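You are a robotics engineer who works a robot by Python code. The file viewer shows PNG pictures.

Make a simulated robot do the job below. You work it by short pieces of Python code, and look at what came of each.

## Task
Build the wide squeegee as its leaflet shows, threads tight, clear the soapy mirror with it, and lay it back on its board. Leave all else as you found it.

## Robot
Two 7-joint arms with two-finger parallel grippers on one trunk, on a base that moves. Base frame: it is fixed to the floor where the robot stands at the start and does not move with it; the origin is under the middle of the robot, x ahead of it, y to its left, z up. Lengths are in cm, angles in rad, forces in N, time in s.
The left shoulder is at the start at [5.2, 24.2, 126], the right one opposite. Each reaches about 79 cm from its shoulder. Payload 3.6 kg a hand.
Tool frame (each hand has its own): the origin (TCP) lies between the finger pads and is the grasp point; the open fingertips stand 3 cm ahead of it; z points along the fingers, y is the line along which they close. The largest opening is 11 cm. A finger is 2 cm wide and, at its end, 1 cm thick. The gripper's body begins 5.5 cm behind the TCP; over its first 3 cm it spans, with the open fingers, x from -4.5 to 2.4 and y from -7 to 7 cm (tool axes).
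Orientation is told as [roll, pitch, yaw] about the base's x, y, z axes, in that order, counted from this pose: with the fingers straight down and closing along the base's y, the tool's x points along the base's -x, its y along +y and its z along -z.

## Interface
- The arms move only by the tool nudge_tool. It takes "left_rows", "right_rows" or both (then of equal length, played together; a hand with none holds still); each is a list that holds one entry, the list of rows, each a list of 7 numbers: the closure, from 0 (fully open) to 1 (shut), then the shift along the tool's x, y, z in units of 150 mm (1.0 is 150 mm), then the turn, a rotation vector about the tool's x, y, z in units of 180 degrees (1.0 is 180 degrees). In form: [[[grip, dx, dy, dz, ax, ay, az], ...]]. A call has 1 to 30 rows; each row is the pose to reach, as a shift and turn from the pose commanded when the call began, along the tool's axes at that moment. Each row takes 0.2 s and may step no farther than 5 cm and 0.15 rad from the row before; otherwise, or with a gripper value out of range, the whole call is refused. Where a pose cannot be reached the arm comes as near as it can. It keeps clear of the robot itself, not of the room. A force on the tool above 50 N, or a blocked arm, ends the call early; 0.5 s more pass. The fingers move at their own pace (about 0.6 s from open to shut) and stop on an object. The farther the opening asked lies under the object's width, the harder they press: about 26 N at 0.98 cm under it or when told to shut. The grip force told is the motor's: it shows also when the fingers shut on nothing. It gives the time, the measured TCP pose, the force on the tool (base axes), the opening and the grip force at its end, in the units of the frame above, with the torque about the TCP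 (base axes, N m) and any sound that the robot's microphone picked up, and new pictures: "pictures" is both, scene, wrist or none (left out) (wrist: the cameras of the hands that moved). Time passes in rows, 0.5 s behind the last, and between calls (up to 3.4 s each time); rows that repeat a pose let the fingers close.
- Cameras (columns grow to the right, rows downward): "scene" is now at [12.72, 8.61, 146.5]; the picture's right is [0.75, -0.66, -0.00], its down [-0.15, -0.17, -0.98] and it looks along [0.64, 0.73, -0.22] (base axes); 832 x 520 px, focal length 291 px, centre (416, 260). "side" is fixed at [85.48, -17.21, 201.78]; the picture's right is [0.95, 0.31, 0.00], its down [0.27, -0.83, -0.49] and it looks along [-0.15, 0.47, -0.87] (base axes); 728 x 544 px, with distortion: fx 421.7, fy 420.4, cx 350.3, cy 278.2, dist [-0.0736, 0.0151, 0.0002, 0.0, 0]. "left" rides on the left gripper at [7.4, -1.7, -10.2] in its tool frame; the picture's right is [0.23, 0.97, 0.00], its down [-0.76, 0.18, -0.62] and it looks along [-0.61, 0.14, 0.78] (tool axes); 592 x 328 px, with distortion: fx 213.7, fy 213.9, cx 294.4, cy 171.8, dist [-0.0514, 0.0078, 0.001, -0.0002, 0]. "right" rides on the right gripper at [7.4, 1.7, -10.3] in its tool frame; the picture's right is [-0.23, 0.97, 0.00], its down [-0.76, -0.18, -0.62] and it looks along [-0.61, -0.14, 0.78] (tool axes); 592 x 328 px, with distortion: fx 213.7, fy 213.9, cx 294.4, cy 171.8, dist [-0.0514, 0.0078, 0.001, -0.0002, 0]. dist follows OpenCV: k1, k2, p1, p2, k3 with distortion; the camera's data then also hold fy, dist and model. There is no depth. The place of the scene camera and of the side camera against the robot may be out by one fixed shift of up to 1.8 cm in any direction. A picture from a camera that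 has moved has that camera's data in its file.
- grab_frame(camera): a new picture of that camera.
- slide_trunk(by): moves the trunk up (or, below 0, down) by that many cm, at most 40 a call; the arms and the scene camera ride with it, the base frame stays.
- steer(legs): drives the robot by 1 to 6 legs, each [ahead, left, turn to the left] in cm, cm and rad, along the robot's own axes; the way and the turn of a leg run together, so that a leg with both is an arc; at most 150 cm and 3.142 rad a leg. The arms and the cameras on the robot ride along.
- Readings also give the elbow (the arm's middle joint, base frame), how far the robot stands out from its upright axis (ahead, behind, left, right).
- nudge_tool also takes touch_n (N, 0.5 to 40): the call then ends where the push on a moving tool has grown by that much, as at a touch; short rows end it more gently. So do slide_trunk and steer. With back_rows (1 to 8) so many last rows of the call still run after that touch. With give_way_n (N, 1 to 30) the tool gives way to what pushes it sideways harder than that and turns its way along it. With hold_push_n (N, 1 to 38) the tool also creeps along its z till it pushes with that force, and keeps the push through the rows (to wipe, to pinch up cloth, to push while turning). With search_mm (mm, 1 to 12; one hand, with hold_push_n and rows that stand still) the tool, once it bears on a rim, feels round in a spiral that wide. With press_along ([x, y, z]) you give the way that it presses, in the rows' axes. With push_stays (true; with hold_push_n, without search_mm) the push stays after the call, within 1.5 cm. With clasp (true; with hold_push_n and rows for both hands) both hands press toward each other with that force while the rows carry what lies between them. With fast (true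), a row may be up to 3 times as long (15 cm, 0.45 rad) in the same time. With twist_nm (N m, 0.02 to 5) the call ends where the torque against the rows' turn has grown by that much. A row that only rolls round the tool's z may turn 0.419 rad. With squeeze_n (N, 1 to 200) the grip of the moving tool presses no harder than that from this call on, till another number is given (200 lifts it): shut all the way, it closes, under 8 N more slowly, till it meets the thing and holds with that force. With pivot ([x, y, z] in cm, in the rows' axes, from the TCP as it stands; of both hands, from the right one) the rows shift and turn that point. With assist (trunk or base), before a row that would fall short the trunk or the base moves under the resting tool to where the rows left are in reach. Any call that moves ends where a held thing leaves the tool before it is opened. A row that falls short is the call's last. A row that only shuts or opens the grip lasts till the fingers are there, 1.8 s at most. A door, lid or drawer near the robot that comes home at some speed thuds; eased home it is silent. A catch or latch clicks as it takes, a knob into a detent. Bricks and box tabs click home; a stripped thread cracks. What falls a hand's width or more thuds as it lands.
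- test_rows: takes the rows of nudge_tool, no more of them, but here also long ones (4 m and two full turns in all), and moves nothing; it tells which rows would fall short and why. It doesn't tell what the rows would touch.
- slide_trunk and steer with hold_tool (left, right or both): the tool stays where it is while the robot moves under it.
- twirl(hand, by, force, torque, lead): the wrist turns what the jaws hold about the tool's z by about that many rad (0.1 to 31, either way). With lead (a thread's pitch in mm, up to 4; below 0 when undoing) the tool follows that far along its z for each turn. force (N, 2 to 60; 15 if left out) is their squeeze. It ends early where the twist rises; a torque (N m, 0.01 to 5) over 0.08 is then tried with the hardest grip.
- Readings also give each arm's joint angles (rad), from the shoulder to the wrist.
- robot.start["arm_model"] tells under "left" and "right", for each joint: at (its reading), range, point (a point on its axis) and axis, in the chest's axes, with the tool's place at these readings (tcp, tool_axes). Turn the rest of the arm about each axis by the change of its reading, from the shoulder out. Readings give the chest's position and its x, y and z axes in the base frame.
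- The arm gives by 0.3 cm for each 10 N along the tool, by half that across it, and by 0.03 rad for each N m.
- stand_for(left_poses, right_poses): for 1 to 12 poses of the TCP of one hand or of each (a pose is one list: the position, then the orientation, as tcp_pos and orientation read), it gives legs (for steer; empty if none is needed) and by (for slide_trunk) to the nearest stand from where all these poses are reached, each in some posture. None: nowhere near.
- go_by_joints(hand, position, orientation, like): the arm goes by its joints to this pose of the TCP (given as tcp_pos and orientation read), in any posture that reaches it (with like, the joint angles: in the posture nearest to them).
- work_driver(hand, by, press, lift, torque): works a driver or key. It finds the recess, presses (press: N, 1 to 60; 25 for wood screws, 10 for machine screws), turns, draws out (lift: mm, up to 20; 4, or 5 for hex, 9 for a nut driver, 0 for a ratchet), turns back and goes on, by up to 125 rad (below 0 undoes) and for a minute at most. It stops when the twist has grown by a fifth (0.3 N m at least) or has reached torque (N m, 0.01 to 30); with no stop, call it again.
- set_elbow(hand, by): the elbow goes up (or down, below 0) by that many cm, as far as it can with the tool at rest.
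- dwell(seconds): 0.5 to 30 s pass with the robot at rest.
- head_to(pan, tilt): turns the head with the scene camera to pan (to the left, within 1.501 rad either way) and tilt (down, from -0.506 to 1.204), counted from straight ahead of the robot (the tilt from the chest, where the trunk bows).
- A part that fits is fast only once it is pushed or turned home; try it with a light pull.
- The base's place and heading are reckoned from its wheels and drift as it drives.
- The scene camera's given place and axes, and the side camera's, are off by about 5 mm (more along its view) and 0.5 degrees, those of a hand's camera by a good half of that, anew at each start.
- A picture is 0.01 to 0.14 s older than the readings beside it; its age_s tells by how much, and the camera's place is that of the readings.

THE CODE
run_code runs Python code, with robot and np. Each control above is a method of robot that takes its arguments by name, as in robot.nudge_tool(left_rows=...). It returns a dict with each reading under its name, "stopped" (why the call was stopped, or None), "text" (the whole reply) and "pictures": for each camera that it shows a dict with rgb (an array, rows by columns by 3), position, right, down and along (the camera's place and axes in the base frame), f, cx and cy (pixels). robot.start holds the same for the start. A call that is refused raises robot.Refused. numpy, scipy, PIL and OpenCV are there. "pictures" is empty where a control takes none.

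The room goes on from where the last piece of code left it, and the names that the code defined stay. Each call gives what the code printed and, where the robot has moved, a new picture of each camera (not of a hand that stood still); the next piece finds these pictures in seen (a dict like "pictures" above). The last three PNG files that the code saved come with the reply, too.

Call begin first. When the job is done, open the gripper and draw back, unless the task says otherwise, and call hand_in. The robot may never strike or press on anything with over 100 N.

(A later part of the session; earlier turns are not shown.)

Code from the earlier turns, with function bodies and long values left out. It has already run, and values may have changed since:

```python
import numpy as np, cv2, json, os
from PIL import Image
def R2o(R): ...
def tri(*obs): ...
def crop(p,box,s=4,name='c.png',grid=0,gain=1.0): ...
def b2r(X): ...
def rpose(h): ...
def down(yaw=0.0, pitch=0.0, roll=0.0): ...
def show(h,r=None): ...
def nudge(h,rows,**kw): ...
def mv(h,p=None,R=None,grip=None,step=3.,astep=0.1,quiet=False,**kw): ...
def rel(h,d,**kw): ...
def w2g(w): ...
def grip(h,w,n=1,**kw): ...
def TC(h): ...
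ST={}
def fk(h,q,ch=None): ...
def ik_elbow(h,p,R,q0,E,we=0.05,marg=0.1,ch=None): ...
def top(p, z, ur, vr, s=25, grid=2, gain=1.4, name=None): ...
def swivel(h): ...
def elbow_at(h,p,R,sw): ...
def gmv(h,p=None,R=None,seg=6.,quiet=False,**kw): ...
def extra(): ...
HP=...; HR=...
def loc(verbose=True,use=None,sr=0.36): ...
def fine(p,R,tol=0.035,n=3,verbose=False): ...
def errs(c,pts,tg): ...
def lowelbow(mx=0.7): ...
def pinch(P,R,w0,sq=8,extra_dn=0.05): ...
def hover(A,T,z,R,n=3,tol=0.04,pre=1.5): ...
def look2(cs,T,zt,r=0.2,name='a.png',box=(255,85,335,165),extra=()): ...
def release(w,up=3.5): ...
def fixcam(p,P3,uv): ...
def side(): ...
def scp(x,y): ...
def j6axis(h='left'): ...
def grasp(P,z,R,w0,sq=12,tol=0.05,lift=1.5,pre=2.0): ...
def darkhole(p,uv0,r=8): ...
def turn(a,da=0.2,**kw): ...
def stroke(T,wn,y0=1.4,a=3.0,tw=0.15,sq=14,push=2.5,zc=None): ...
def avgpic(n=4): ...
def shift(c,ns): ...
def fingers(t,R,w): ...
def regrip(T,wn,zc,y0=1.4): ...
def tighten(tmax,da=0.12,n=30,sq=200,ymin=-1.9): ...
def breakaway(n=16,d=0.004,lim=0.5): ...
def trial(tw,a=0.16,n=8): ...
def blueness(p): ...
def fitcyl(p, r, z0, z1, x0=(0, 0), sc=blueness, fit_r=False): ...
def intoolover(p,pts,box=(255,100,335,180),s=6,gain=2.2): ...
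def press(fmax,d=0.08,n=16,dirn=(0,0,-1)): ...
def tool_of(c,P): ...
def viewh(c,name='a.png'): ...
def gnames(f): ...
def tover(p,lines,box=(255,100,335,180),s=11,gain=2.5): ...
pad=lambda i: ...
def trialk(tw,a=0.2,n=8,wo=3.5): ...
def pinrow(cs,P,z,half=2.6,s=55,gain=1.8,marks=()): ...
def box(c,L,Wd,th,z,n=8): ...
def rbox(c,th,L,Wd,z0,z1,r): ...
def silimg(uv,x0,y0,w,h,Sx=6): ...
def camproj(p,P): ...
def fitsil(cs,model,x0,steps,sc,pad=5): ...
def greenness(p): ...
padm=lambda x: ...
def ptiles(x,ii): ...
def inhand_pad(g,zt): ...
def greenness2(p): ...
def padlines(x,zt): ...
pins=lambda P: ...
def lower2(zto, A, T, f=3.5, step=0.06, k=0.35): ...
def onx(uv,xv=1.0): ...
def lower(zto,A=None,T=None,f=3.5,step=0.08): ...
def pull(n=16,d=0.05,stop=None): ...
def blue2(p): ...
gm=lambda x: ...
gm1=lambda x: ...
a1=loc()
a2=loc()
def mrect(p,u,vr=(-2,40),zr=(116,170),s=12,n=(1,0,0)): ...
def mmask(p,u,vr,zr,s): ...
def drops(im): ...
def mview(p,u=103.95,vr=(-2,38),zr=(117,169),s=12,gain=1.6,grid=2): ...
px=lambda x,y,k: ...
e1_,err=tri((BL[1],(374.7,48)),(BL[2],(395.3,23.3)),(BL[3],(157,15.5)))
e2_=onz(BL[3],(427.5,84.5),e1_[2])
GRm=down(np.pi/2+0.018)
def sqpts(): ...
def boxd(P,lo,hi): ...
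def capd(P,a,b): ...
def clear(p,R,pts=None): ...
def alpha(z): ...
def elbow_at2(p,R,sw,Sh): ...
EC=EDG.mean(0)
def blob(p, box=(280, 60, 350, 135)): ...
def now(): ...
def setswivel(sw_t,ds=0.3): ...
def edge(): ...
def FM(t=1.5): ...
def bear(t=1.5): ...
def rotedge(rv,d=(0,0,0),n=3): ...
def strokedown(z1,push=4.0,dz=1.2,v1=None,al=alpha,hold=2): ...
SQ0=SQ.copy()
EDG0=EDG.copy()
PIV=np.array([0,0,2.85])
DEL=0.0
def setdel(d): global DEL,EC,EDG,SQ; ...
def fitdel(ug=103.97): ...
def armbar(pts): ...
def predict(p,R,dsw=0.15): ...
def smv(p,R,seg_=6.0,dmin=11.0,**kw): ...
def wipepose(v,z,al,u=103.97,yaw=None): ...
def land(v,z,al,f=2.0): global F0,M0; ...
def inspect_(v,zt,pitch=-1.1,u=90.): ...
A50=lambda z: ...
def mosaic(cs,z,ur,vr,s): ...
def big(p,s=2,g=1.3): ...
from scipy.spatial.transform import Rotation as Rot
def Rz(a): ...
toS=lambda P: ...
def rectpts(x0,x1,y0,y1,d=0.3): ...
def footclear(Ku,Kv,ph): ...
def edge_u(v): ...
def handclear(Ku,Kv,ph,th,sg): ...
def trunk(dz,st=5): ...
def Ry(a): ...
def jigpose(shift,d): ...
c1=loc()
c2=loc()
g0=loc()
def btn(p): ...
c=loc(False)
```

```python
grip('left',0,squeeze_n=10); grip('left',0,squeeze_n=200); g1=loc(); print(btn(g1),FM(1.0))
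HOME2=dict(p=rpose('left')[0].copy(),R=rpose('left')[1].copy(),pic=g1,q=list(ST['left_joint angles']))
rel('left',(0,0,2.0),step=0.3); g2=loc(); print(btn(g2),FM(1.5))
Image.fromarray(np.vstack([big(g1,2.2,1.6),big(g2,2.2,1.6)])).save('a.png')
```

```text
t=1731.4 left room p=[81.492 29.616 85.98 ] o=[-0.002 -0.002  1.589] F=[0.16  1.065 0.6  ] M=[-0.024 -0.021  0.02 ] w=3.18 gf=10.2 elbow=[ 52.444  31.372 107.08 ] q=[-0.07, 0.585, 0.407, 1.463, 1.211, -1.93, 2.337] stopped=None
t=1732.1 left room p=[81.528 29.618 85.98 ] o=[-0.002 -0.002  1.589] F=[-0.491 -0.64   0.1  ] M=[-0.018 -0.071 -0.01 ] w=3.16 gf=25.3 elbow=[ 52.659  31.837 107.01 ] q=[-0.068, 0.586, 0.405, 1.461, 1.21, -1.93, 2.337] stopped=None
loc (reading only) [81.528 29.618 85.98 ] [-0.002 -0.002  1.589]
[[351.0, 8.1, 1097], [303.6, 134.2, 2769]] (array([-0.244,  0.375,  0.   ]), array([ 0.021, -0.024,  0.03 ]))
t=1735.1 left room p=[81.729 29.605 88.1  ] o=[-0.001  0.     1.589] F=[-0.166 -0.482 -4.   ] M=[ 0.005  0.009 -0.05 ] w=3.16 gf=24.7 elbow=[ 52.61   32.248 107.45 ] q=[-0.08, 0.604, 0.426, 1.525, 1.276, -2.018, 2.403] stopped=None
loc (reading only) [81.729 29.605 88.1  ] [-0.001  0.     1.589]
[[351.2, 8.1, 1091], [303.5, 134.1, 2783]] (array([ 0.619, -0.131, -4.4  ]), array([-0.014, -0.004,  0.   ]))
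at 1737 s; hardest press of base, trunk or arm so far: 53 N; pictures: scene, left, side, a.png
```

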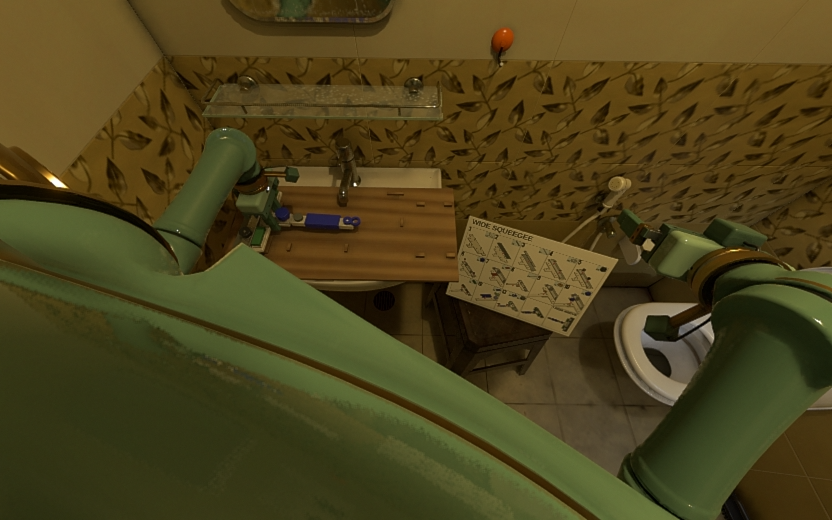

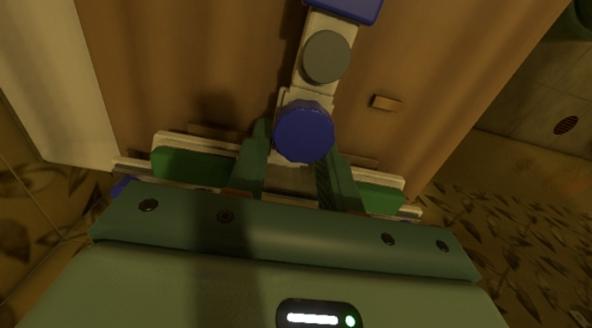

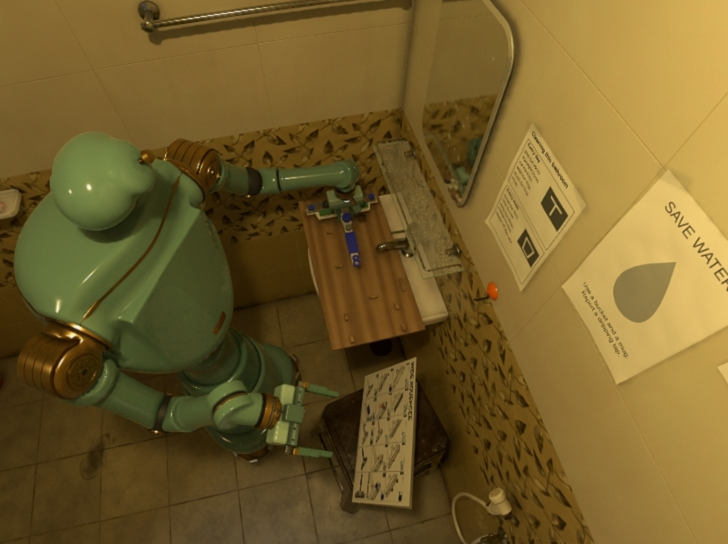

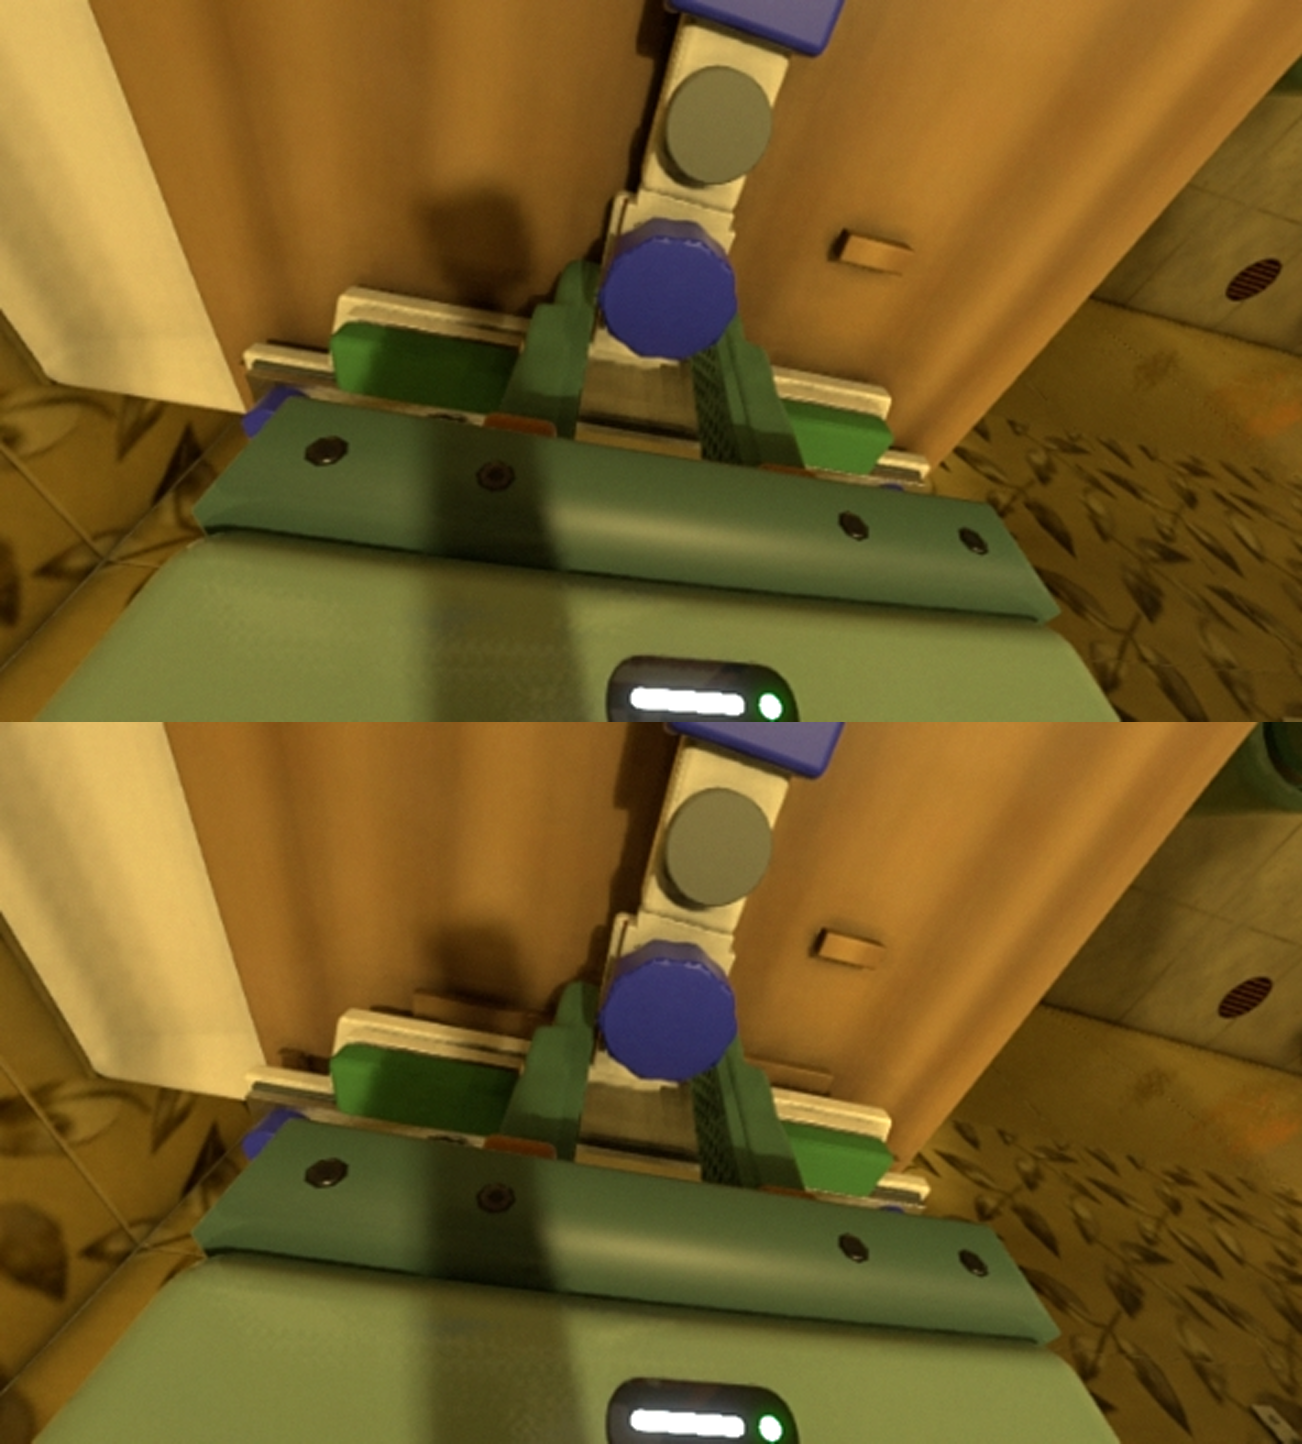

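```python
OLD=dict(SQ0=SQ0.copy(),EDG0=EDG0.copy(),PIV=PIV.copy())
S2T=lambda P:np.atleast_2d(P)*[-1,1,-1]+[2.45,0,2.8]
SQ0=S2T(toS(sqpts())); EDG0=S2T(toS(np.array([e1_,e2_]))); PIV=np.array([-0.3,0,2.3]); setdel(0.025)
print(EDG0,EC)
def grow(d):
    Pt=(S2T((-5.2,0.2,1.93))[0]-PIV)@Ry(-d).T+PIV; x=HR.T@(Pt-HP); return 171.8+213.9*x[1]/x[2]
print([round(grow(d),1) for d in (0.025,0.125,0.225)],blob(g2))
B0=np.mean(blob(g2)); BS=(grow(0.125)-grow(0.025))/0.1
def dpic(c=None):
    c=c or loc(False); return 0.025+(np.mean(blob(c))-B0)/BS
def boardpose(u,v,z,al):
    R=GRm@Ry(al+DEL); return np.array([u,v,z])-R@EC,R
al=np.radians(40)
smv((80,24,92),GRm)
p,R=boardpose(80,22.5,85.5,al); pts,q,e=predict(p,R); print(p.round(1),q.round(2),clear(p,R,pts))
smv(p,R); print(now(),edge().round(2))
```

```text
[[ -8.266  11.946   2.611]
 [ -8.265 -11.926   2.611]] [-8.271  0.01   2.412]
[np.float64(3.0), np.float64(0.5), np.float64(0.4)] [np.int64(1), np.int64(7), np.int64(12)]
t=1738.5 left room p=[79.963 24.079 91.98 ] o=[-0.001  0.     1.589] F=[ 0.078 -0.857 -4.6  ] M=[ 0.035 -0.02  -0.06 ] w=3.16 gf=25.4 elbow=[ 52.396  31.863 107.01 ] q=[-0.089, 0.599, 0.354, 1.761, 1.426, -2.238, 2.728] stopped=None
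   swivel 0.72 bar 32.7
[80.1 17.9 92.8] [-0.19  0.66  0.41  1.58  1.94 -1.74  2.29] {'shelf': 6.3, 'tap': 2.3, 'lwall': 20.2, 'bar': 48.6, 'glass': 11.6, 'upper': 20.8, 'fore': 12.9, 'elb_v': 34.5, 'elb_bar': 36.5}
t=1740.8 left room p=[80.035 18.069 92.71 ] o=[0.    0.724 1.593] F=[ 0.303  0.518 -3.1  ] M=[0.   0.   0.01] w=3.16 gf=25.0 elbow=[ 51.036  29.067 105.28 ] q=[-0.054, 0.447, 0.602, 1.576, 1.874, -2.089, 2.388] stopped=None
   swivel 0.52 bar 32.4
{'shelf': 6.4, 'tap': 2.4, 'lwall': 20.0, 'bar': 48.5, 'glass': 11.7, 'upper': 16.3, 'fore': 12.0, 'elb_v': 28.9, 'elb_bar': 41.3} [[67.99 22.4  85.42]
 [91.86 22.93 85.43]]
at 1741 s; hardest press of base, trunk or arm so far: 53 N; pictures: scene, left, side
```

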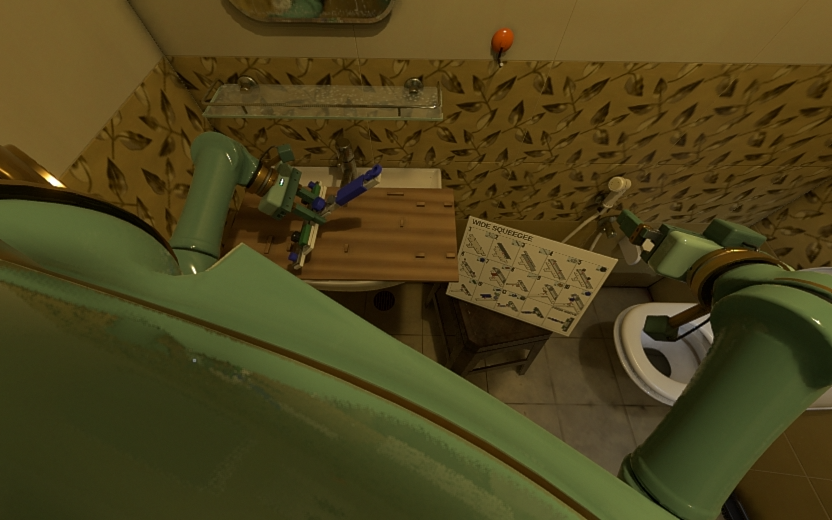

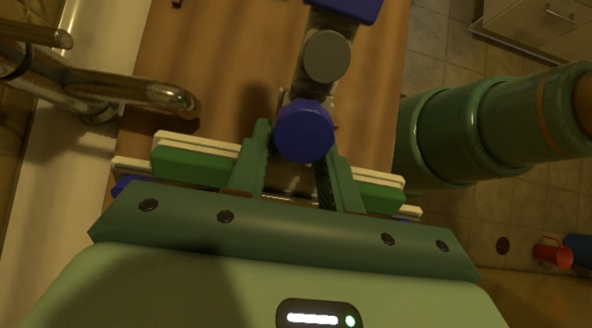

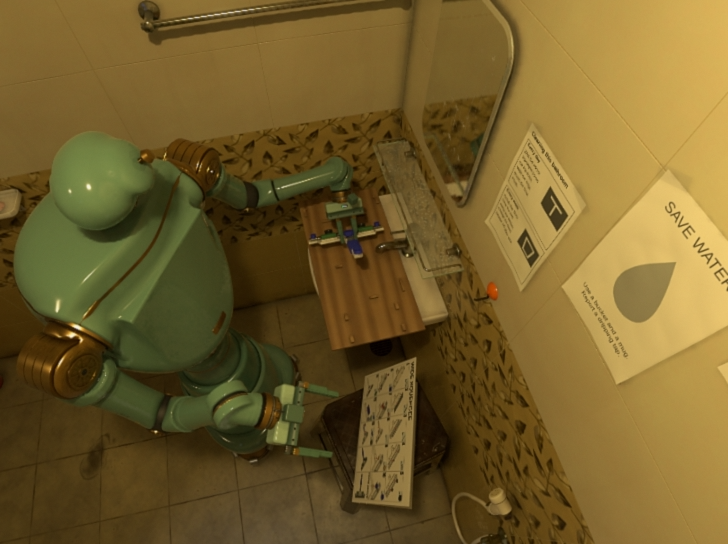

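```python
def pix(PS,d):
    Pt=(S2T(PS)[0]-PIV)@Ry(-d).T+PIV; x=HR.T@(Pt-HP); return np.array([294.4+213.7*x[0]/x[2],171.8+213.9*x[1]/x[2]])
for nm,PS in [('knob',(0,0,3.3)),('button',(-3.5,0.15,2.48)),('cap',(7.3,-10.7,2.5)),('pad',(3.6,-8.5,2.5))]: print(nm,[pix(PS,d).round(1).tolist() for d in (0.025,0.125,0.225)])
def knobpix(c):
    b=[x for x in btn(c) if x[1]>60]; return b[0] if b else None
p,R=boardpose(80,22.5,83.1,al); mv('left',p,R,step=0.3,touch_n=4)
F0,M0=FM(1.5); ref=loc(False); print(knobpix(ref))
log=[]
for i in range(14):
    rel('left',(0,0,-0.1),step=0.05,quiet=True); F,M=FM(0.6); c=loc(False); p,R=rpose('left'); dF=F-F0; dM=M-M0
    Mp=dM-np.cross(R@PIV/100,dF)
    print(i,'edge z %.2f'%edge()[:,2].mean(),'dF',dF.round(1),'M@pinch',Mp.round(2),knobpix(c),'w',ST['left_gripper_width'],extra())
    if dF[2]>9 or abs(knobpix(c)[1]-knobpix(ref)[1])>3: break
rel('left',(0,0,1.5),step=0.3); c2=loc(False); print(knobpix(c2))
Image.fromarray(np.vstack([crop(x,(90,0,450,230),3,None,gain=1.7) for x in (ref,c)])).save('a.png')
```

```text
knob [[303.5, 128.9], [304.6, 121.7], [305.4, 114.9]]
button [[325.9, 50.3], [325.3, 44.1], [324.2, 39.9]]
cap [[119.6, 189.2], [114.3, 191.3], [108.6, 192.8]]
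pad [[144.8, 148.6], [143.4, 146.3], [142.2, 143.6]]
t=1742.8 left room p=[80.144 17.761 90.36 ] o=[0.003 0.723 1.593] F=[ 0.878 -0.282 -3.2  ] M=[ 0.007 -0.027 -0.01 ] w=3.16 gf=25.3 elbow=[ 50.988  27.6   104.39 ] q=[-0.035, 0.414, 0.597, 1.511, 1.806, -2.053, 2.306] stopped=None
[303.3, 131.3, 3072]
0 edge z 83.09 dF [1.2 0.2 0.8] M@pinch [ 0.01  0.05 -0.04] [303.3, 131.2, 3072] w 3.16 
1 edge z 82.98 dF [ 1.2 -0.3 -0.1] M@pinch [ 0.01  0.02 -0.03] [303.2, 131.2, 3073] w 3.16 
2 edge z 82.98 dF [1.1 0.5 1. ] M@pinch [-0.02  0.04 -0.01] [303.2, 131.3, 3071] w 3.16 
3 edge z 82.98 dF [ 1.9  0.9 -0.2] M@pinch [ 0.    0.06 -0.03] [303.2, 131.3, 3072] w 3.16 
4 edge z 82.97 dF [ 4.  -1.3  5.7] M@pinch [ 0.31  0.13 -0.1 ] [303.2, 131.2, 3070] w 3.16 
5 edge z 82.74 dF [ 1.2 -1.9  7.2] M@pinch [ 0.35  0.1  -0.05] [303.3, 131.1, 3067] w 3.16 
6 edge z 82.73 dF [ 1.  -1.3  7.4] M@pinch [0.41 0.07 0.03] [303.3, 130.2, 3064] w 3.16 
7 edge z 82.66 dF [ 0.1 -3.8  8.7] M@pinch [ 0.43  0.07 -0.01] [303.4, 129.6, 3059] w 3.16 
8 edge z 82.53 dF [ 0.8 -2.3  8.8] M@pinch [ 0.4   0.06 -0.02] [303.5, 129.0, 3054] w 3.16 
9 edge z 82.53 dF [ 2.1 -5.3 10.6] M@pinch [ 0.47  0.07 -0.05] [303.6, 128.1, 3033] w 3.16 
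t=1758.0 left room p=[80.056 17.848 90.73 ] o=[-0.002  0.721  1.59 ] F=[ 0.288  0.295 -3.4  ] M=[ 0.043 -0.025  0.03 ] w=3.16 gf=25.2 elbow=[ 50.824  27.696 104.39 ] q=[-0.035, 0.414, 0.602, 1.527, 1.815, -2.068, 2.321] stopped=None
[303.6, 128.1, 3039]
at 1758 s; hardest press of base, trunk or arm so far: 53 N; pictures: scene, left, side, a.png
```

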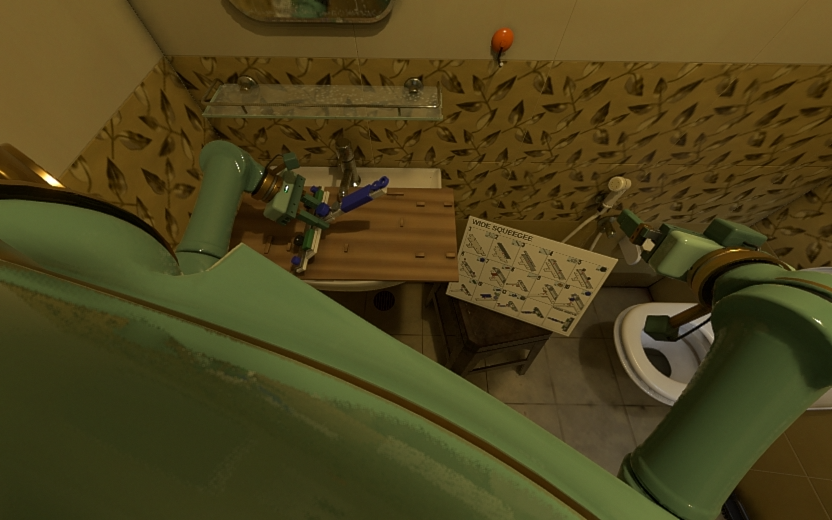

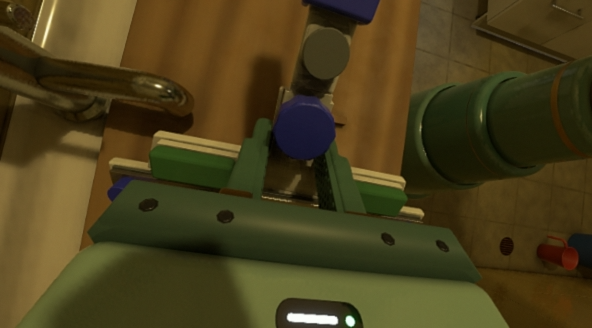

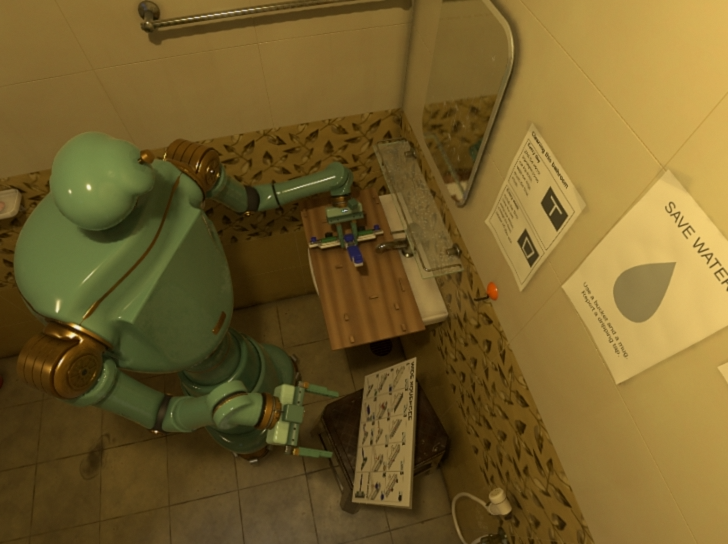

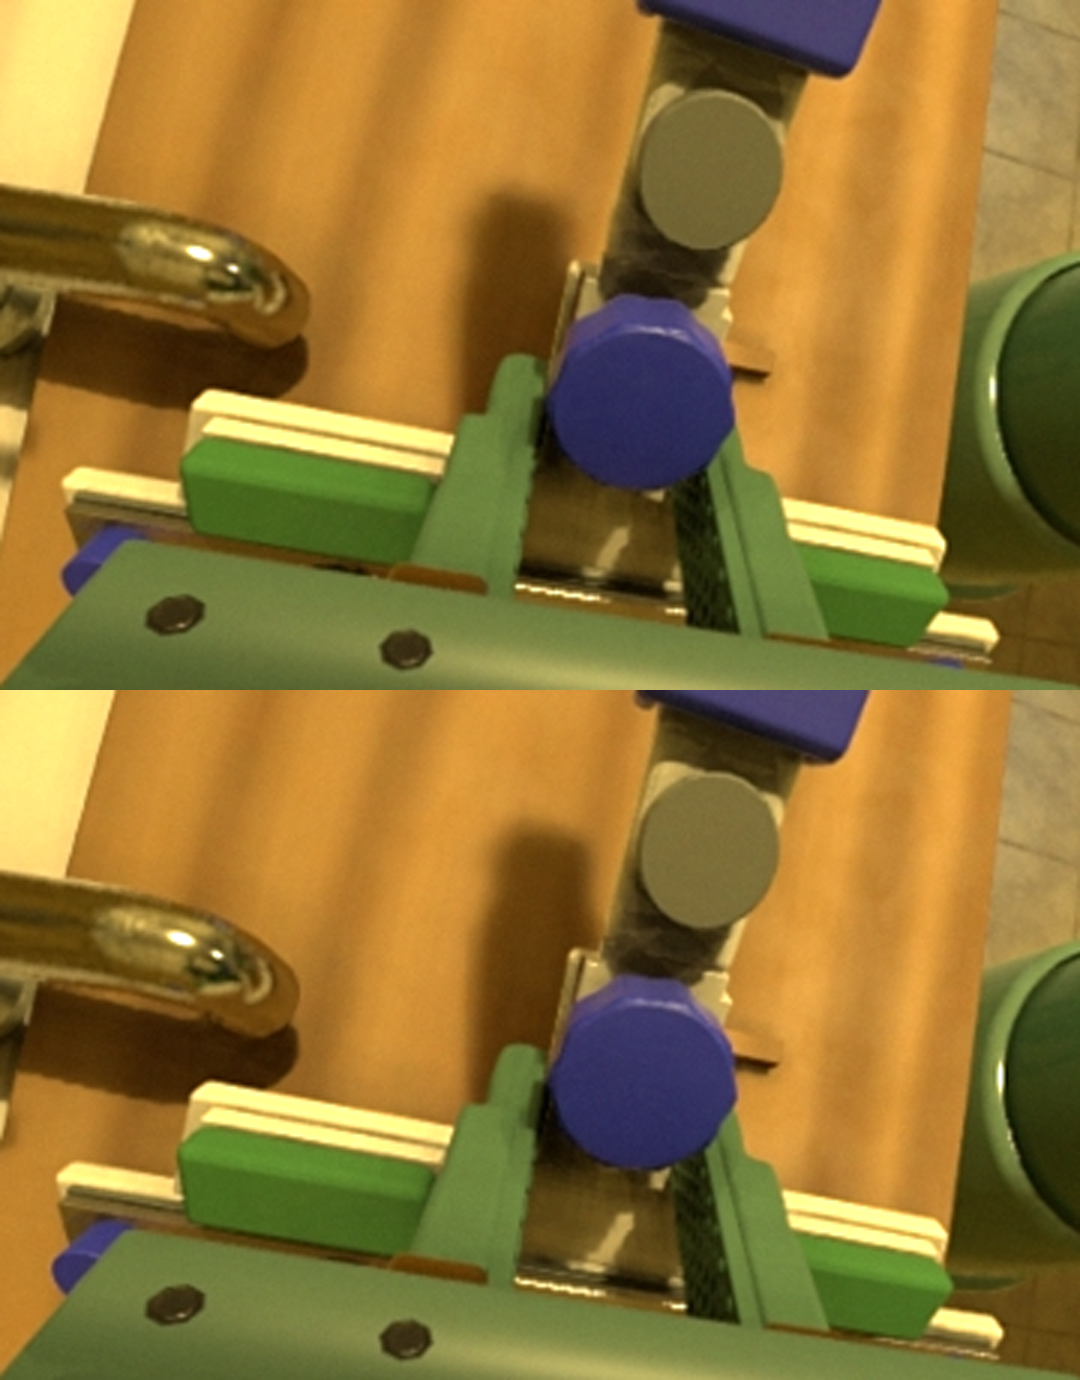

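```python
setdel(0.07)
smv((77.5,19,95),GRm@Ry(0.6)); 
smv((76,20,96),down(1.2,0.15)); smv((75,18,96),down(0.6))
KN0=knobpix(loc(False)); print(KN0)
smv((74,4,96),down(0.6)); print(now())
trunk(27.5,5); show('left')
```

```text
t=1759.3 left room p=[77.633 18.896 95.1  ] o=[0.002 0.603 1.58 ] F=[-0.253 -0.431 -3.5  ] M=[ 0.012 -0.019  0.   ] w=3.16 gf=25.3 elbow=[ 48.918  30.911 105.76 ] q=[-0.173, 0.492, 0.597, 1.785, 1.885, -2.126, 2.55] stopped=None
   swivel 0.63 bar 32.7
t=1761.5 left room p=[75.855 19.915 95.86 ] o=[-0.002  0.153  1.202] F=[ 0.583  0.006 -2.9  ] M=[ 0.021 -0.024 -0.02 ] w=3.16 gf=25.7 elbow=[ 51.393  34.305 108.47 ] q=[-0.192, 0.66, 0.36, 1.974, 1.747, -2.321, 2.604] stopped=None
   swivel 0.81 bar 32.6
t=1764.3 left room p=[75.052 18.091 95.89 ] o=[-0.004 -0.005  0.597] F=[-0.324 -0.158 -3.4  ] M=[-0.007 -0.031  0.01 ] w=3.16 gf=25.1 elbow=[ 51.474  33.157 107.85 ] q=[-0.164, 0.646, 0.237, 2.075, 1.634, -2.419, 2.173] stopped=None
   swivel 0.80 bar 32.6
[303.1, 130.5, 2811]
t=1767.5 left room p=[73.859  3.908 95.85 ] o=[-0.006 -0.003  0.6  ] F=[-0.562 -0.366 -3.2  ] M=[-0.036 -0.002  0.01 ] w=3.16 gf=24.7 elbow=[ 59.288  28.057 108.05 ] q=[0.216, 0.656, -0.337, 2.047, 1.637, -2.423, 2.615] stopped=None
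   swivel 0.79 bar 32.7
{'shelf': 11.2, 'tap': 10.3, 'lwall': 31.1, 'bar': 52.9, 'glass': 18.0, 'upper': 12.6, 'fore': 9.2, 'elb_v': 28.0, 'elb_bar': 38.9}
[ 73.9   4.1 100.5] chest 137.13 sw 1.32  {'shelf': 8.2, 'tap': 13.0, 'lwall': 30.9, 'bar': 49.1, 'glass': 17.9, 'upper': 19.1, 'fore': 12.8, 'elb_v': 32.1, 'elb_bar': 24.1}
[ 73.7   4.1 105.1] chest 141.61 sw 1.42  {'shelf': 6.1, 'tap': 15.2, 'lwall': 30.9, 'bar': 45.6, 'glass': 18.1, 'upper': 20.4, 'fore': 12.7, 'elb_v': 31.9, 'elb_bar': 18.1}
[ 73.9   4.  109.6] chest 146.28 sw 1.46  {'shelf': 5.7, 'tap': 18.1, 'lwall': 31.0, 'bar': 42.4, 'glass': 18.0, 'upper': 21.2, 'fore': 12.9, 'elb_v': 31.7, 'elb_bar': 13.5}
[ 73.9   4.  114.3] chest 150.71 sw 1.48  {'shelf': 7.4, 'tap': 21.7, 'lwall': 31.0, 'bar': 39.3, 'glass': 17.9, 'upper': 21.4, 'fore': 12.8, 'elb_v': 31.8, 'elb_bar': 9.7}
[ 73.8   4.  118.9] chest 155.41 sw 1.48  {'shelf': 10.5, 'tap': 25.7, 'lwall': 31.0, 'bar': 36.6, 'glass': 18.0, 'upper': 21.5, 'fore': 12.8, 'elb_v': 31.7, 'elb_bar': 6.7}
[ 73.8   4.  123.5] chest 159.8 sw 1.49  {'shelf': 14.5, 'tap': 29.8, 'lwall': 30.9, 'bar': 34.1, 'glass': 18.1, 'upper': 21.3, 'fore': 12.6, 'elb_v': 31.7, 'elb_bar': 4.8}
t=1788.3 left room p=[ 73.76    4.036 123.51 ] o=[-0.008 -0.002  0.599] F=[ 0.339  0.381 -3.7  ] M=[ 0.021 -0.024 -0.01 ] w=3.16 gf=24.9 elbow=[ 67.281  31.73  148.67 ] q=[0.846, 1.045, -1.271, 1.981, 1.616, -1.674, 2.545] stopped=None
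at 1788 s; hardest press of base, trunk or arm so far: 53 N; pictures: scene, right, left, side
```

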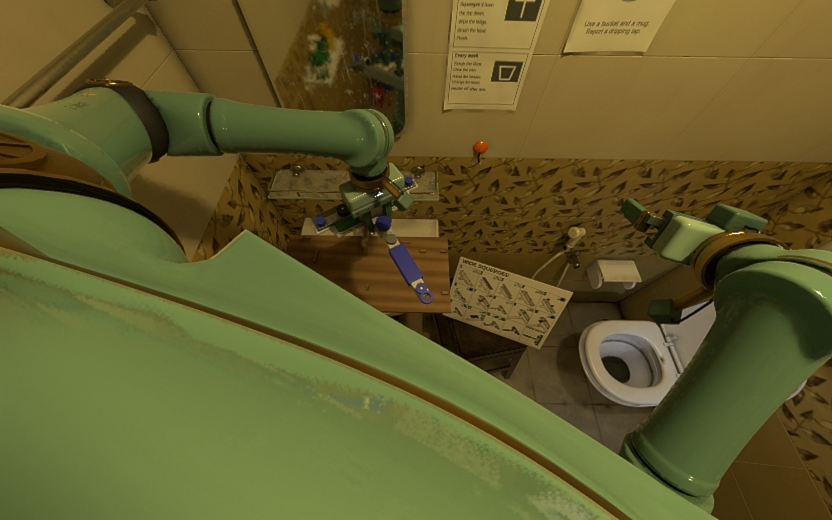

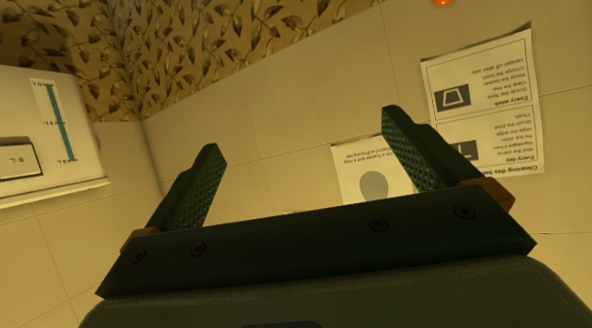

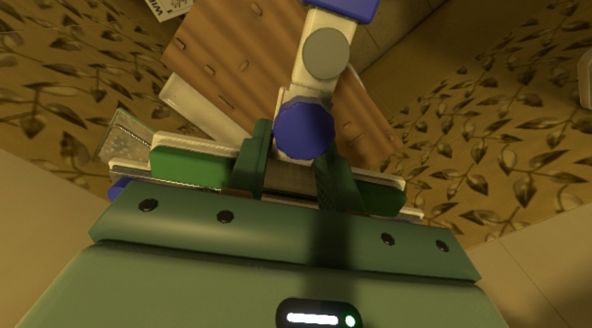

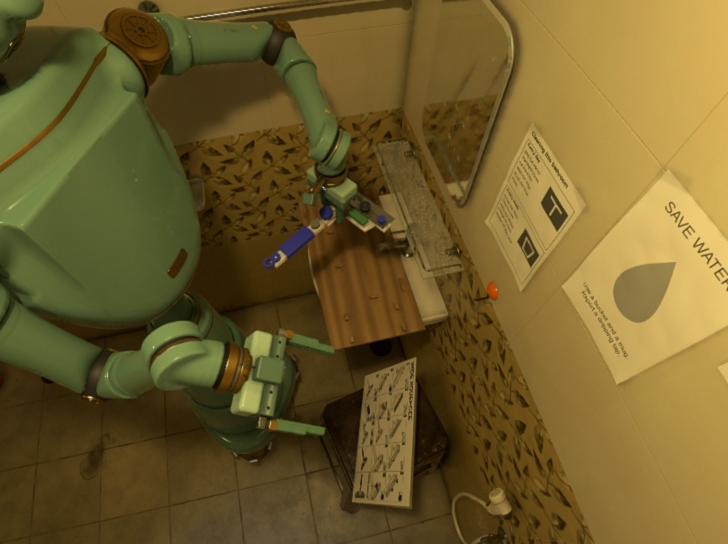

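```python
lowelbow(0.85); show('left')
def alpha(z): return np.radians(np.interp(z,[119,132],[54,40]))
for v in (19.5,10):
  for z in (163,150,140,132,128,124,121,119):
    p,R=wipepose(v,z,alpha(z)); pts=fk('left',ik_elbow('left',p,R,np.array([0.2,0.6,0.2,1.9,0.6,-1.6,1.0]),elbow_at('left',p,R,0.6))[0])[2]; c=clear(p,R,pts)
    print(v,z,p.round(1),R2o(R).round(2),'bar %.1f'%armbar(pts),{k:c[k] for k in ('shelf','glass','upper','fore','elb_v')})
smv((80,8,126),down(0.2,-0.2)); smv((85,12,131),down(0,-0.6)); smv((88,15,140),down(0,-0.8)); print(now())
```

```text
t=1791.2 left room p=[ 73.754   4.085 123.52 ] o=[-0.008 -0.002  0.601] F=[ 0.533 -0.08  -3.8  ] M=[ 0.012 -0.019 -0.02 ] w=3.16 gf=24.9 elbow=[ 56.863  26.036 133.78 ] q=[0.182, 0.538, -0.255, 1.979, 1.635, -2.548, 2.592] stopped=None
19.5 163 [ 96.7  19.4 158.5] [-0.   -0.8   0.01] bar 12.2 {'shelf': 32.8, 'glass': 1.1, 'upper': 11.7, 'fore': 12.0, 'elb_v': 30.4}
19.5 150 [ 96.7  19.4 145.5] [-0.   -0.8   0.01] bar 15.4 {'shelf': 20.5, 'glass': 1.1, 'upper': 18.1, 'fore': 12.7, 'elb_v': 30.4}
19.5 140 [ 96.7  19.4 135.5] [-0.   -0.8   0.01] bar 18.0 {'shelf': 12.2, 'glass': 1.1, 'upper': 24.3, 'fore': 12.7, 'elb_v': 29.7}
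19.5 132 [ 96.7  19.4 127.5] [-0.   -0.8   0.01] bar 19.4 {'shelf': 7.1, 'glass': 1.1, 'upper': 29.6, 'fore': 12.7, 'elb_v': 28.7}
19.5 128 [ 96.4  19.4 124. ] [ 0.   -0.73  0.01] bar 19.8 {'shelf': 6.1, 'glass': 1.2, 'upper': 29.8, 'fore': 12.7, 'elb_v': 28.1}
19.5 124 [ 96.2  19.4 120.6] [ 0.   -0.65  0.01] bar 20.3 {'shelf': 4.7, 'glass': 1.3, 'upper': 30.1, 'fore': 12.7, 'elb_v': 27.4}
19.5 121 [ 96.   19.4 118.1] [ 0.   -0.6   0.01] bar 20.6 {'shelf': 3.3, 'glass': 1.4, 'upper': 30.4, 'fore': 12.7, 'elb_v': 26.8}
19.5 119 [ 95.9  19.4 116.4] [ 0.   -0.56  0.01] bar 20.9 {'shelf': 2.2, 'glass': 1.4, 'upper': 30.7, 'fore': 12.7, 'elb_v': 26.3}
10 163 [ 96.7   9.9 158.5] [-0.   -0.8   0.01] bar 18.6 {'shelf': 32.8, 'glass': 1.1, 'upper': 11.5, 'fore': 11.5, 'elb_v': 23.9}
10 150 [ 96.7   9.9 145.5] [-0.   -0.8   0.01] bar 19.8 {'shelf': 20.5, 'glass': 1.1, 'upper': 17.9, 'fore': 12.7, 'elb_v': 25.2}
10 140 [ 96.7   9.9 135.5] [-0.   -0.8   0.01] bar 20.8 {'shelf': 12.2, 'glass': 1.1, 'upper': 24.1, 'fore': 12.7, 'elb_v': 25.4}
10 132 [ 96.7   9.9 127.5] [-0.   -0.8   0.01] bar 21.5 {'shelf': 7.1, 'glass': 1.1, 'upper': 29.3, 'fore': 12.7, 'elb_v': 25.0}
10 128 [ 96.4   9.9 124. ] [ 0.   -0.73  0.01] bar 21.8 {'shelf': 6.1, 'glass': 1.2, 'upper': 29.6, 'fore': 12.7, 'elb_v': 24.5}
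10 124 [ 96.2   9.9 120.6] [ 0.   -0.65  0.01] bar 22.3 {'shelf': 4.7, 'glass': 1.3, 'upper': 30.1, 'fore': 12.7, 'elb_v': 23.8}
10 121 [ 96.    9.9 118.1] [ 0.   -0.6   0.01] bar 22.6 {'shelf': 3.3, 'glass': 1.4, 'upper': 30.5, 'fore': 12.7, 'elb_v': 23.1}
10 119 [ 95.9   9.9 116.4] [ 0.   -0.56  0.01] bar 22.9 {'shelf': 2.2, 'glass': 1.4, 'upper': 30.8, 'fore': 12.7, 'elb_v': 22.6}
t=1793.2 left room p=[ 80.014   7.905 125.82 ] o=[-0.001 -0.199  0.195] F=[ 0.396 -0.116 -2.7  ] M=[-0.019 -0.012 -0.02 ] w=3.16 gf=24.6 elbow=[ 59.026  29.115 136.4  ] q=[0.22, 0.682, -0.243, 1.96, 1.435, -2.328, 1.97] stopped=None
   swivel 0.79 bar 18.5
t=1795.1 left room p=[ 84.971  11.955 131.02 ] o=[-0.    -0.596  0.006] F=[-0.491 -0.64  -2.7  ] M=[ 0.017  0.048 -0.05 ] w=3.16 gf=25.0 elbow=[ 57.461  34.216 139.09 ] q=[0.066, 0.829, -0.112, 2.108, 1.012, -1.899, 1.538] stopped=None
   swivel 0.93 bar 14.1
t=1799.6 left room p=[ 88.052  15.156 140.   ] o=[ 0.004 -0.8   -0.002] F=[ 0.065  0.309 -2.8  ] M=[ 0.033 -0.043 -0.01 ] w=3.16 gf=24.8 elbow=[ 57.313  33.074 138.2  ] q=[0.086, 0.761, 0.155, 2.196, 0.993, -1.972, 1.347] stopped=None
   swivel 0.75 bar 15.2
{'shelf': 21.8, 'tap': 31.7, 'lwall': 21.8, 'bar': 16.3, 'glass': 9.8, 'upper': 20.2, 'fore': 12.7, 'elb_v': 33.1, 'elb_bar': 9.7}
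at 1800 s; hardest press of base, trunk or arm so far: 53 N; pictures: scene, left, side
```

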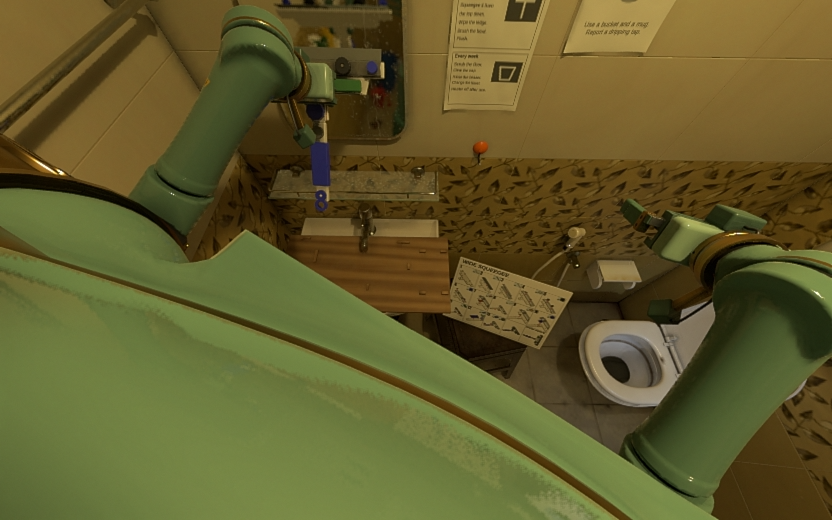

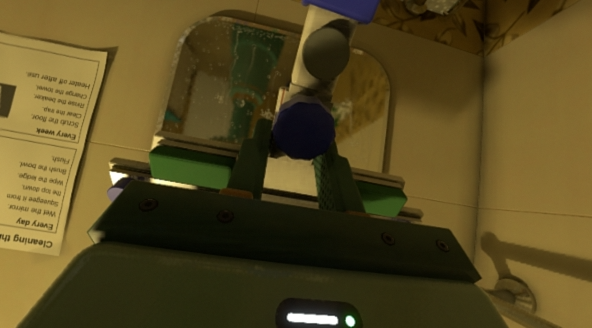

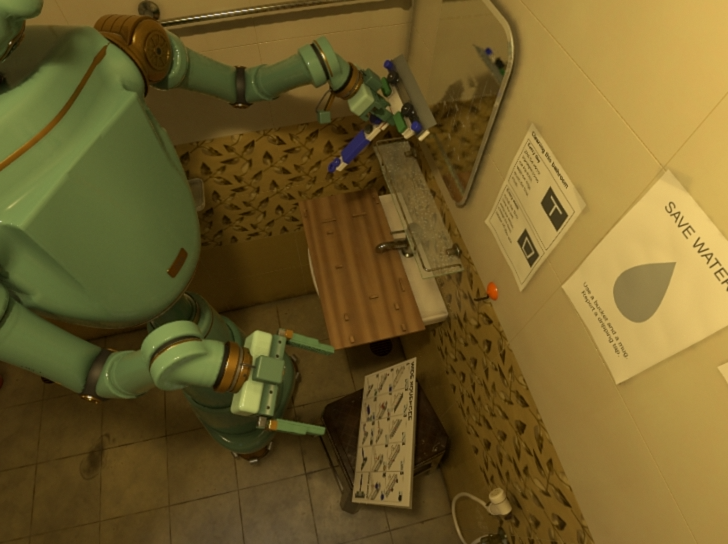

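```python
def FM2(n=4):
    A=[np.r_[FM(0.5)] for i in range(n)]; A=np.mean(A,0); return A[:3],A[3:]
def bear2(n=4):
    F,M=FM2(n); dF=F-F0; dM=M-M0; p,R=rpose('left'); rc=R@EC; dMc=dM-np.cross(rc/100,dF*[1,0,1])
    off=-dMc[2]/dF[0]*100 if abs(dF[0])>0.8 else np.nan
    Mp=dM-np.cross(R@PIV/100,dF)
    print('dF',dF.round(1),'Mpinch',Mp.round(2),'bears at v offset %.1f'%off,'edge',edge().round(2).tolist(),'yaw',R2o(R).round(3)); return dF,dM,off
def pushstill(f,n=5):
    p,R=rpose('left'); return nudge('left',[[1.0,0,0,0,0,0,0]]*n,hold_push_n=f,press_along=[float(x) for x in R.T@np.array([1.,0,0])])
def land2(v,z,al,f=3.0):
    global F0,M0
    p,R=wipepose(v,z,al,u=101.5); smv(p,R)
    p,R=wipepose(v,z,al,u=103.2); mv('left',p,R,step=0.5,touch_n=4,quiet=True)
    F0,M0=FM2(4)
    r=rel('left',(1.8,0,0),step=0.07,touch_n=f,quiet=True); print('touch',bool(r['stopped']),edge().round(2).tolist())
    return bool(r['stopped'])
lowelbow(0.6)
smv((90,10,152),down(0,-0.85)); lowelbow(0.6)
ok=land2(10,162.7,alpha(163))
if ok:
    pushstill(5); bear2(); print(knobpix(loc(False)),now(),'sw',swivel('left'))
```

```text
t=1804.1 left room p=[ 89.83   10.081 152.02 ] o=[ 0.    -0.847  0.004] F=[ 0.583  0.006 -3.5  ] M=[0.005 0.009 0.04 ] w=3.16 gf=25.4 elbow=[ 64.747  14.508 138.25 ] q=[0.649, 0.291, 0.208, 2.142, 1.056, -2.676, 1.29] stopped=None
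   swivel 0.10 bar 26.4
t=1806.3 left room p=[ 94.345   9.835 158.29 ] o=[-0.005 -0.798  0.013] F=[-0.143  0.547 -2.3  ] M=[0.012 0.04  0.   ] w=3.16 gf=24.8 elbow=[ 69.341  11.805 145.05 ] q=[0.949, 0.272, 0.213, 1.868, 1.084, -2.806, 1.29] stopped=None
   swivel -0.02 bar 27.5
touch True [[104.2, 21.95, 162.82], [104.51, -1.92, 162.61]]
dF [-4.1  0.2 -1.6] Mpinch [ 0.02 -0.23  0.19] bears at v offset 4.6 edge [[104.17, 21.97, 162.84], [104.6, -1.89, 162.66]] yaw [ 0.011 -0.81   0.01 ]
[303.3, 130.3, 2623] {'shelf': 32.2, 'tap': 45.9, 'lwall': 27.0, 'bar': 21.1, 'glass': 0.5, 'upper': 7.5, 'fore': 8.3, 'elb_v': 15.1, 'elb_bar': 21.5} sw 0.1437535853766084
at 1817 s; hardest press of base, trunk or arm so far: 53 N; pictures: scene, left, side
```

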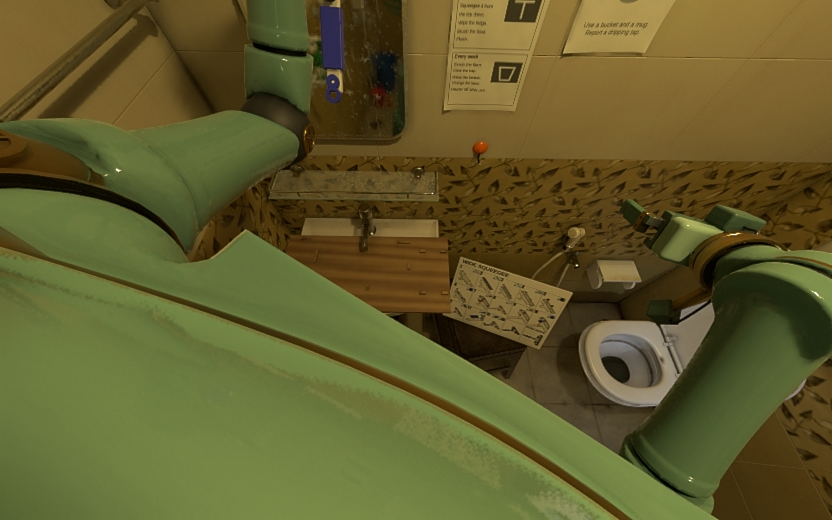

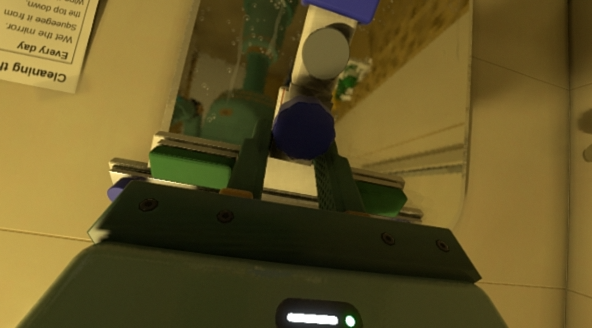

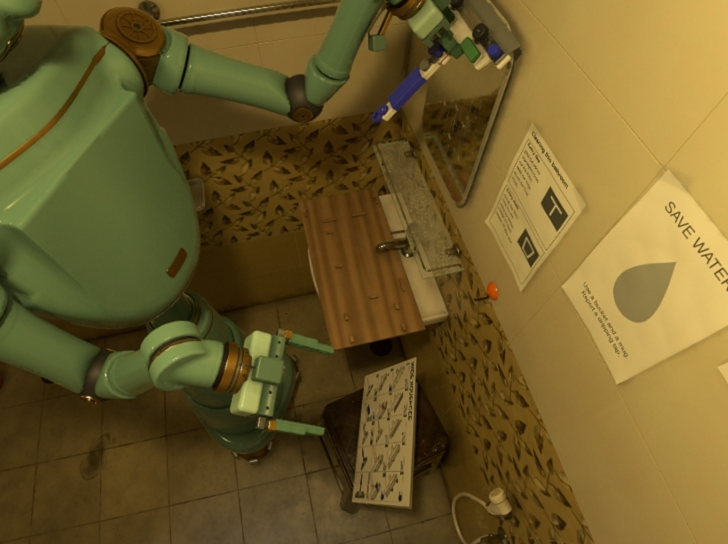

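```python
def strokedown(z1,push=4.0,dz=1.2,v1=None,al=None,hold=2,dyaw=0.0):
    al=al or alpha
    p,R=rpose('left'); e0=p+R@EC; z0=e0[2]; n=int(np.ceil(abs(z0-z1)/dz)); rows=[]
    assert n+hold+1<=30
    for i in [0]+list(range(1,n+1))+[n]*hold:
        z=z0+(z1-z0)*i/n; dv=0 if v1 is None else (v1-e0[1])*i/n
        t=R.T@np.array([0,dv,z-z0])/15; a=R.T@(Rot.from_rotvec([0,0,dyaw*i/n])*Rot.from_rotvec([0,al(z)-al(z0),0])).as_rotvec()/np.pi
        rows.append([1.0,*map(float,t),*map(float,a)])
    r=nudge('left',rows,hold_push_n=push,press_along=[float(x) for x in R.T@np.array([1.,0,0])],pivot=[float(x) for x in EC])
    show('left'); print('edge',edge().round(2).tolist(),now()); return r
strokedown(152,push=5,dz=0.8); bear2(); print(knobpix(loc(False)),'sw',swivel('left'))
```

```text
t=1821.3 left room p=[ 97.247  10.059 147.42 ] o=[ 0.013 -0.813  0.001] F=[-4.873  0.189 -2.6  ] M=[ 0.022 -0.279  0.   ] w=3.16 gf=25.2 elbow=[ 65.946  20.134 139.91 ] q=[0.639, 0.492, 0.065, 1.813, 0.859, -2.143, 1.121] stopped=None
edge [[104.3, 22.04, 152.12], [104.54, -1.83, 151.91]] {'shelf': 21.9, 'tap': 35.2, 'lwall': 26.9, 'bar': 20.0, 'glass': 0.6, 'upper': 14.6, 'fore': 12.8, 'elb_v': 20.2, 'elb_bar': 18.7}
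dF [-3.8  0.   1.2] Mpinch [ 0.04 -0.31  0.01] bears at v offset 0.1 edge [[104.26, 22.06, 152.12], [104.58, -1.81, 151.91]] yaw [ 0.013 -0.813  0.004]
[303.3, 127.1, 2601] sw 0.34589873161099133
at 1823 s; hardest press of base, trunk or arm so far: 53 N; pictures: scene, left, side
```

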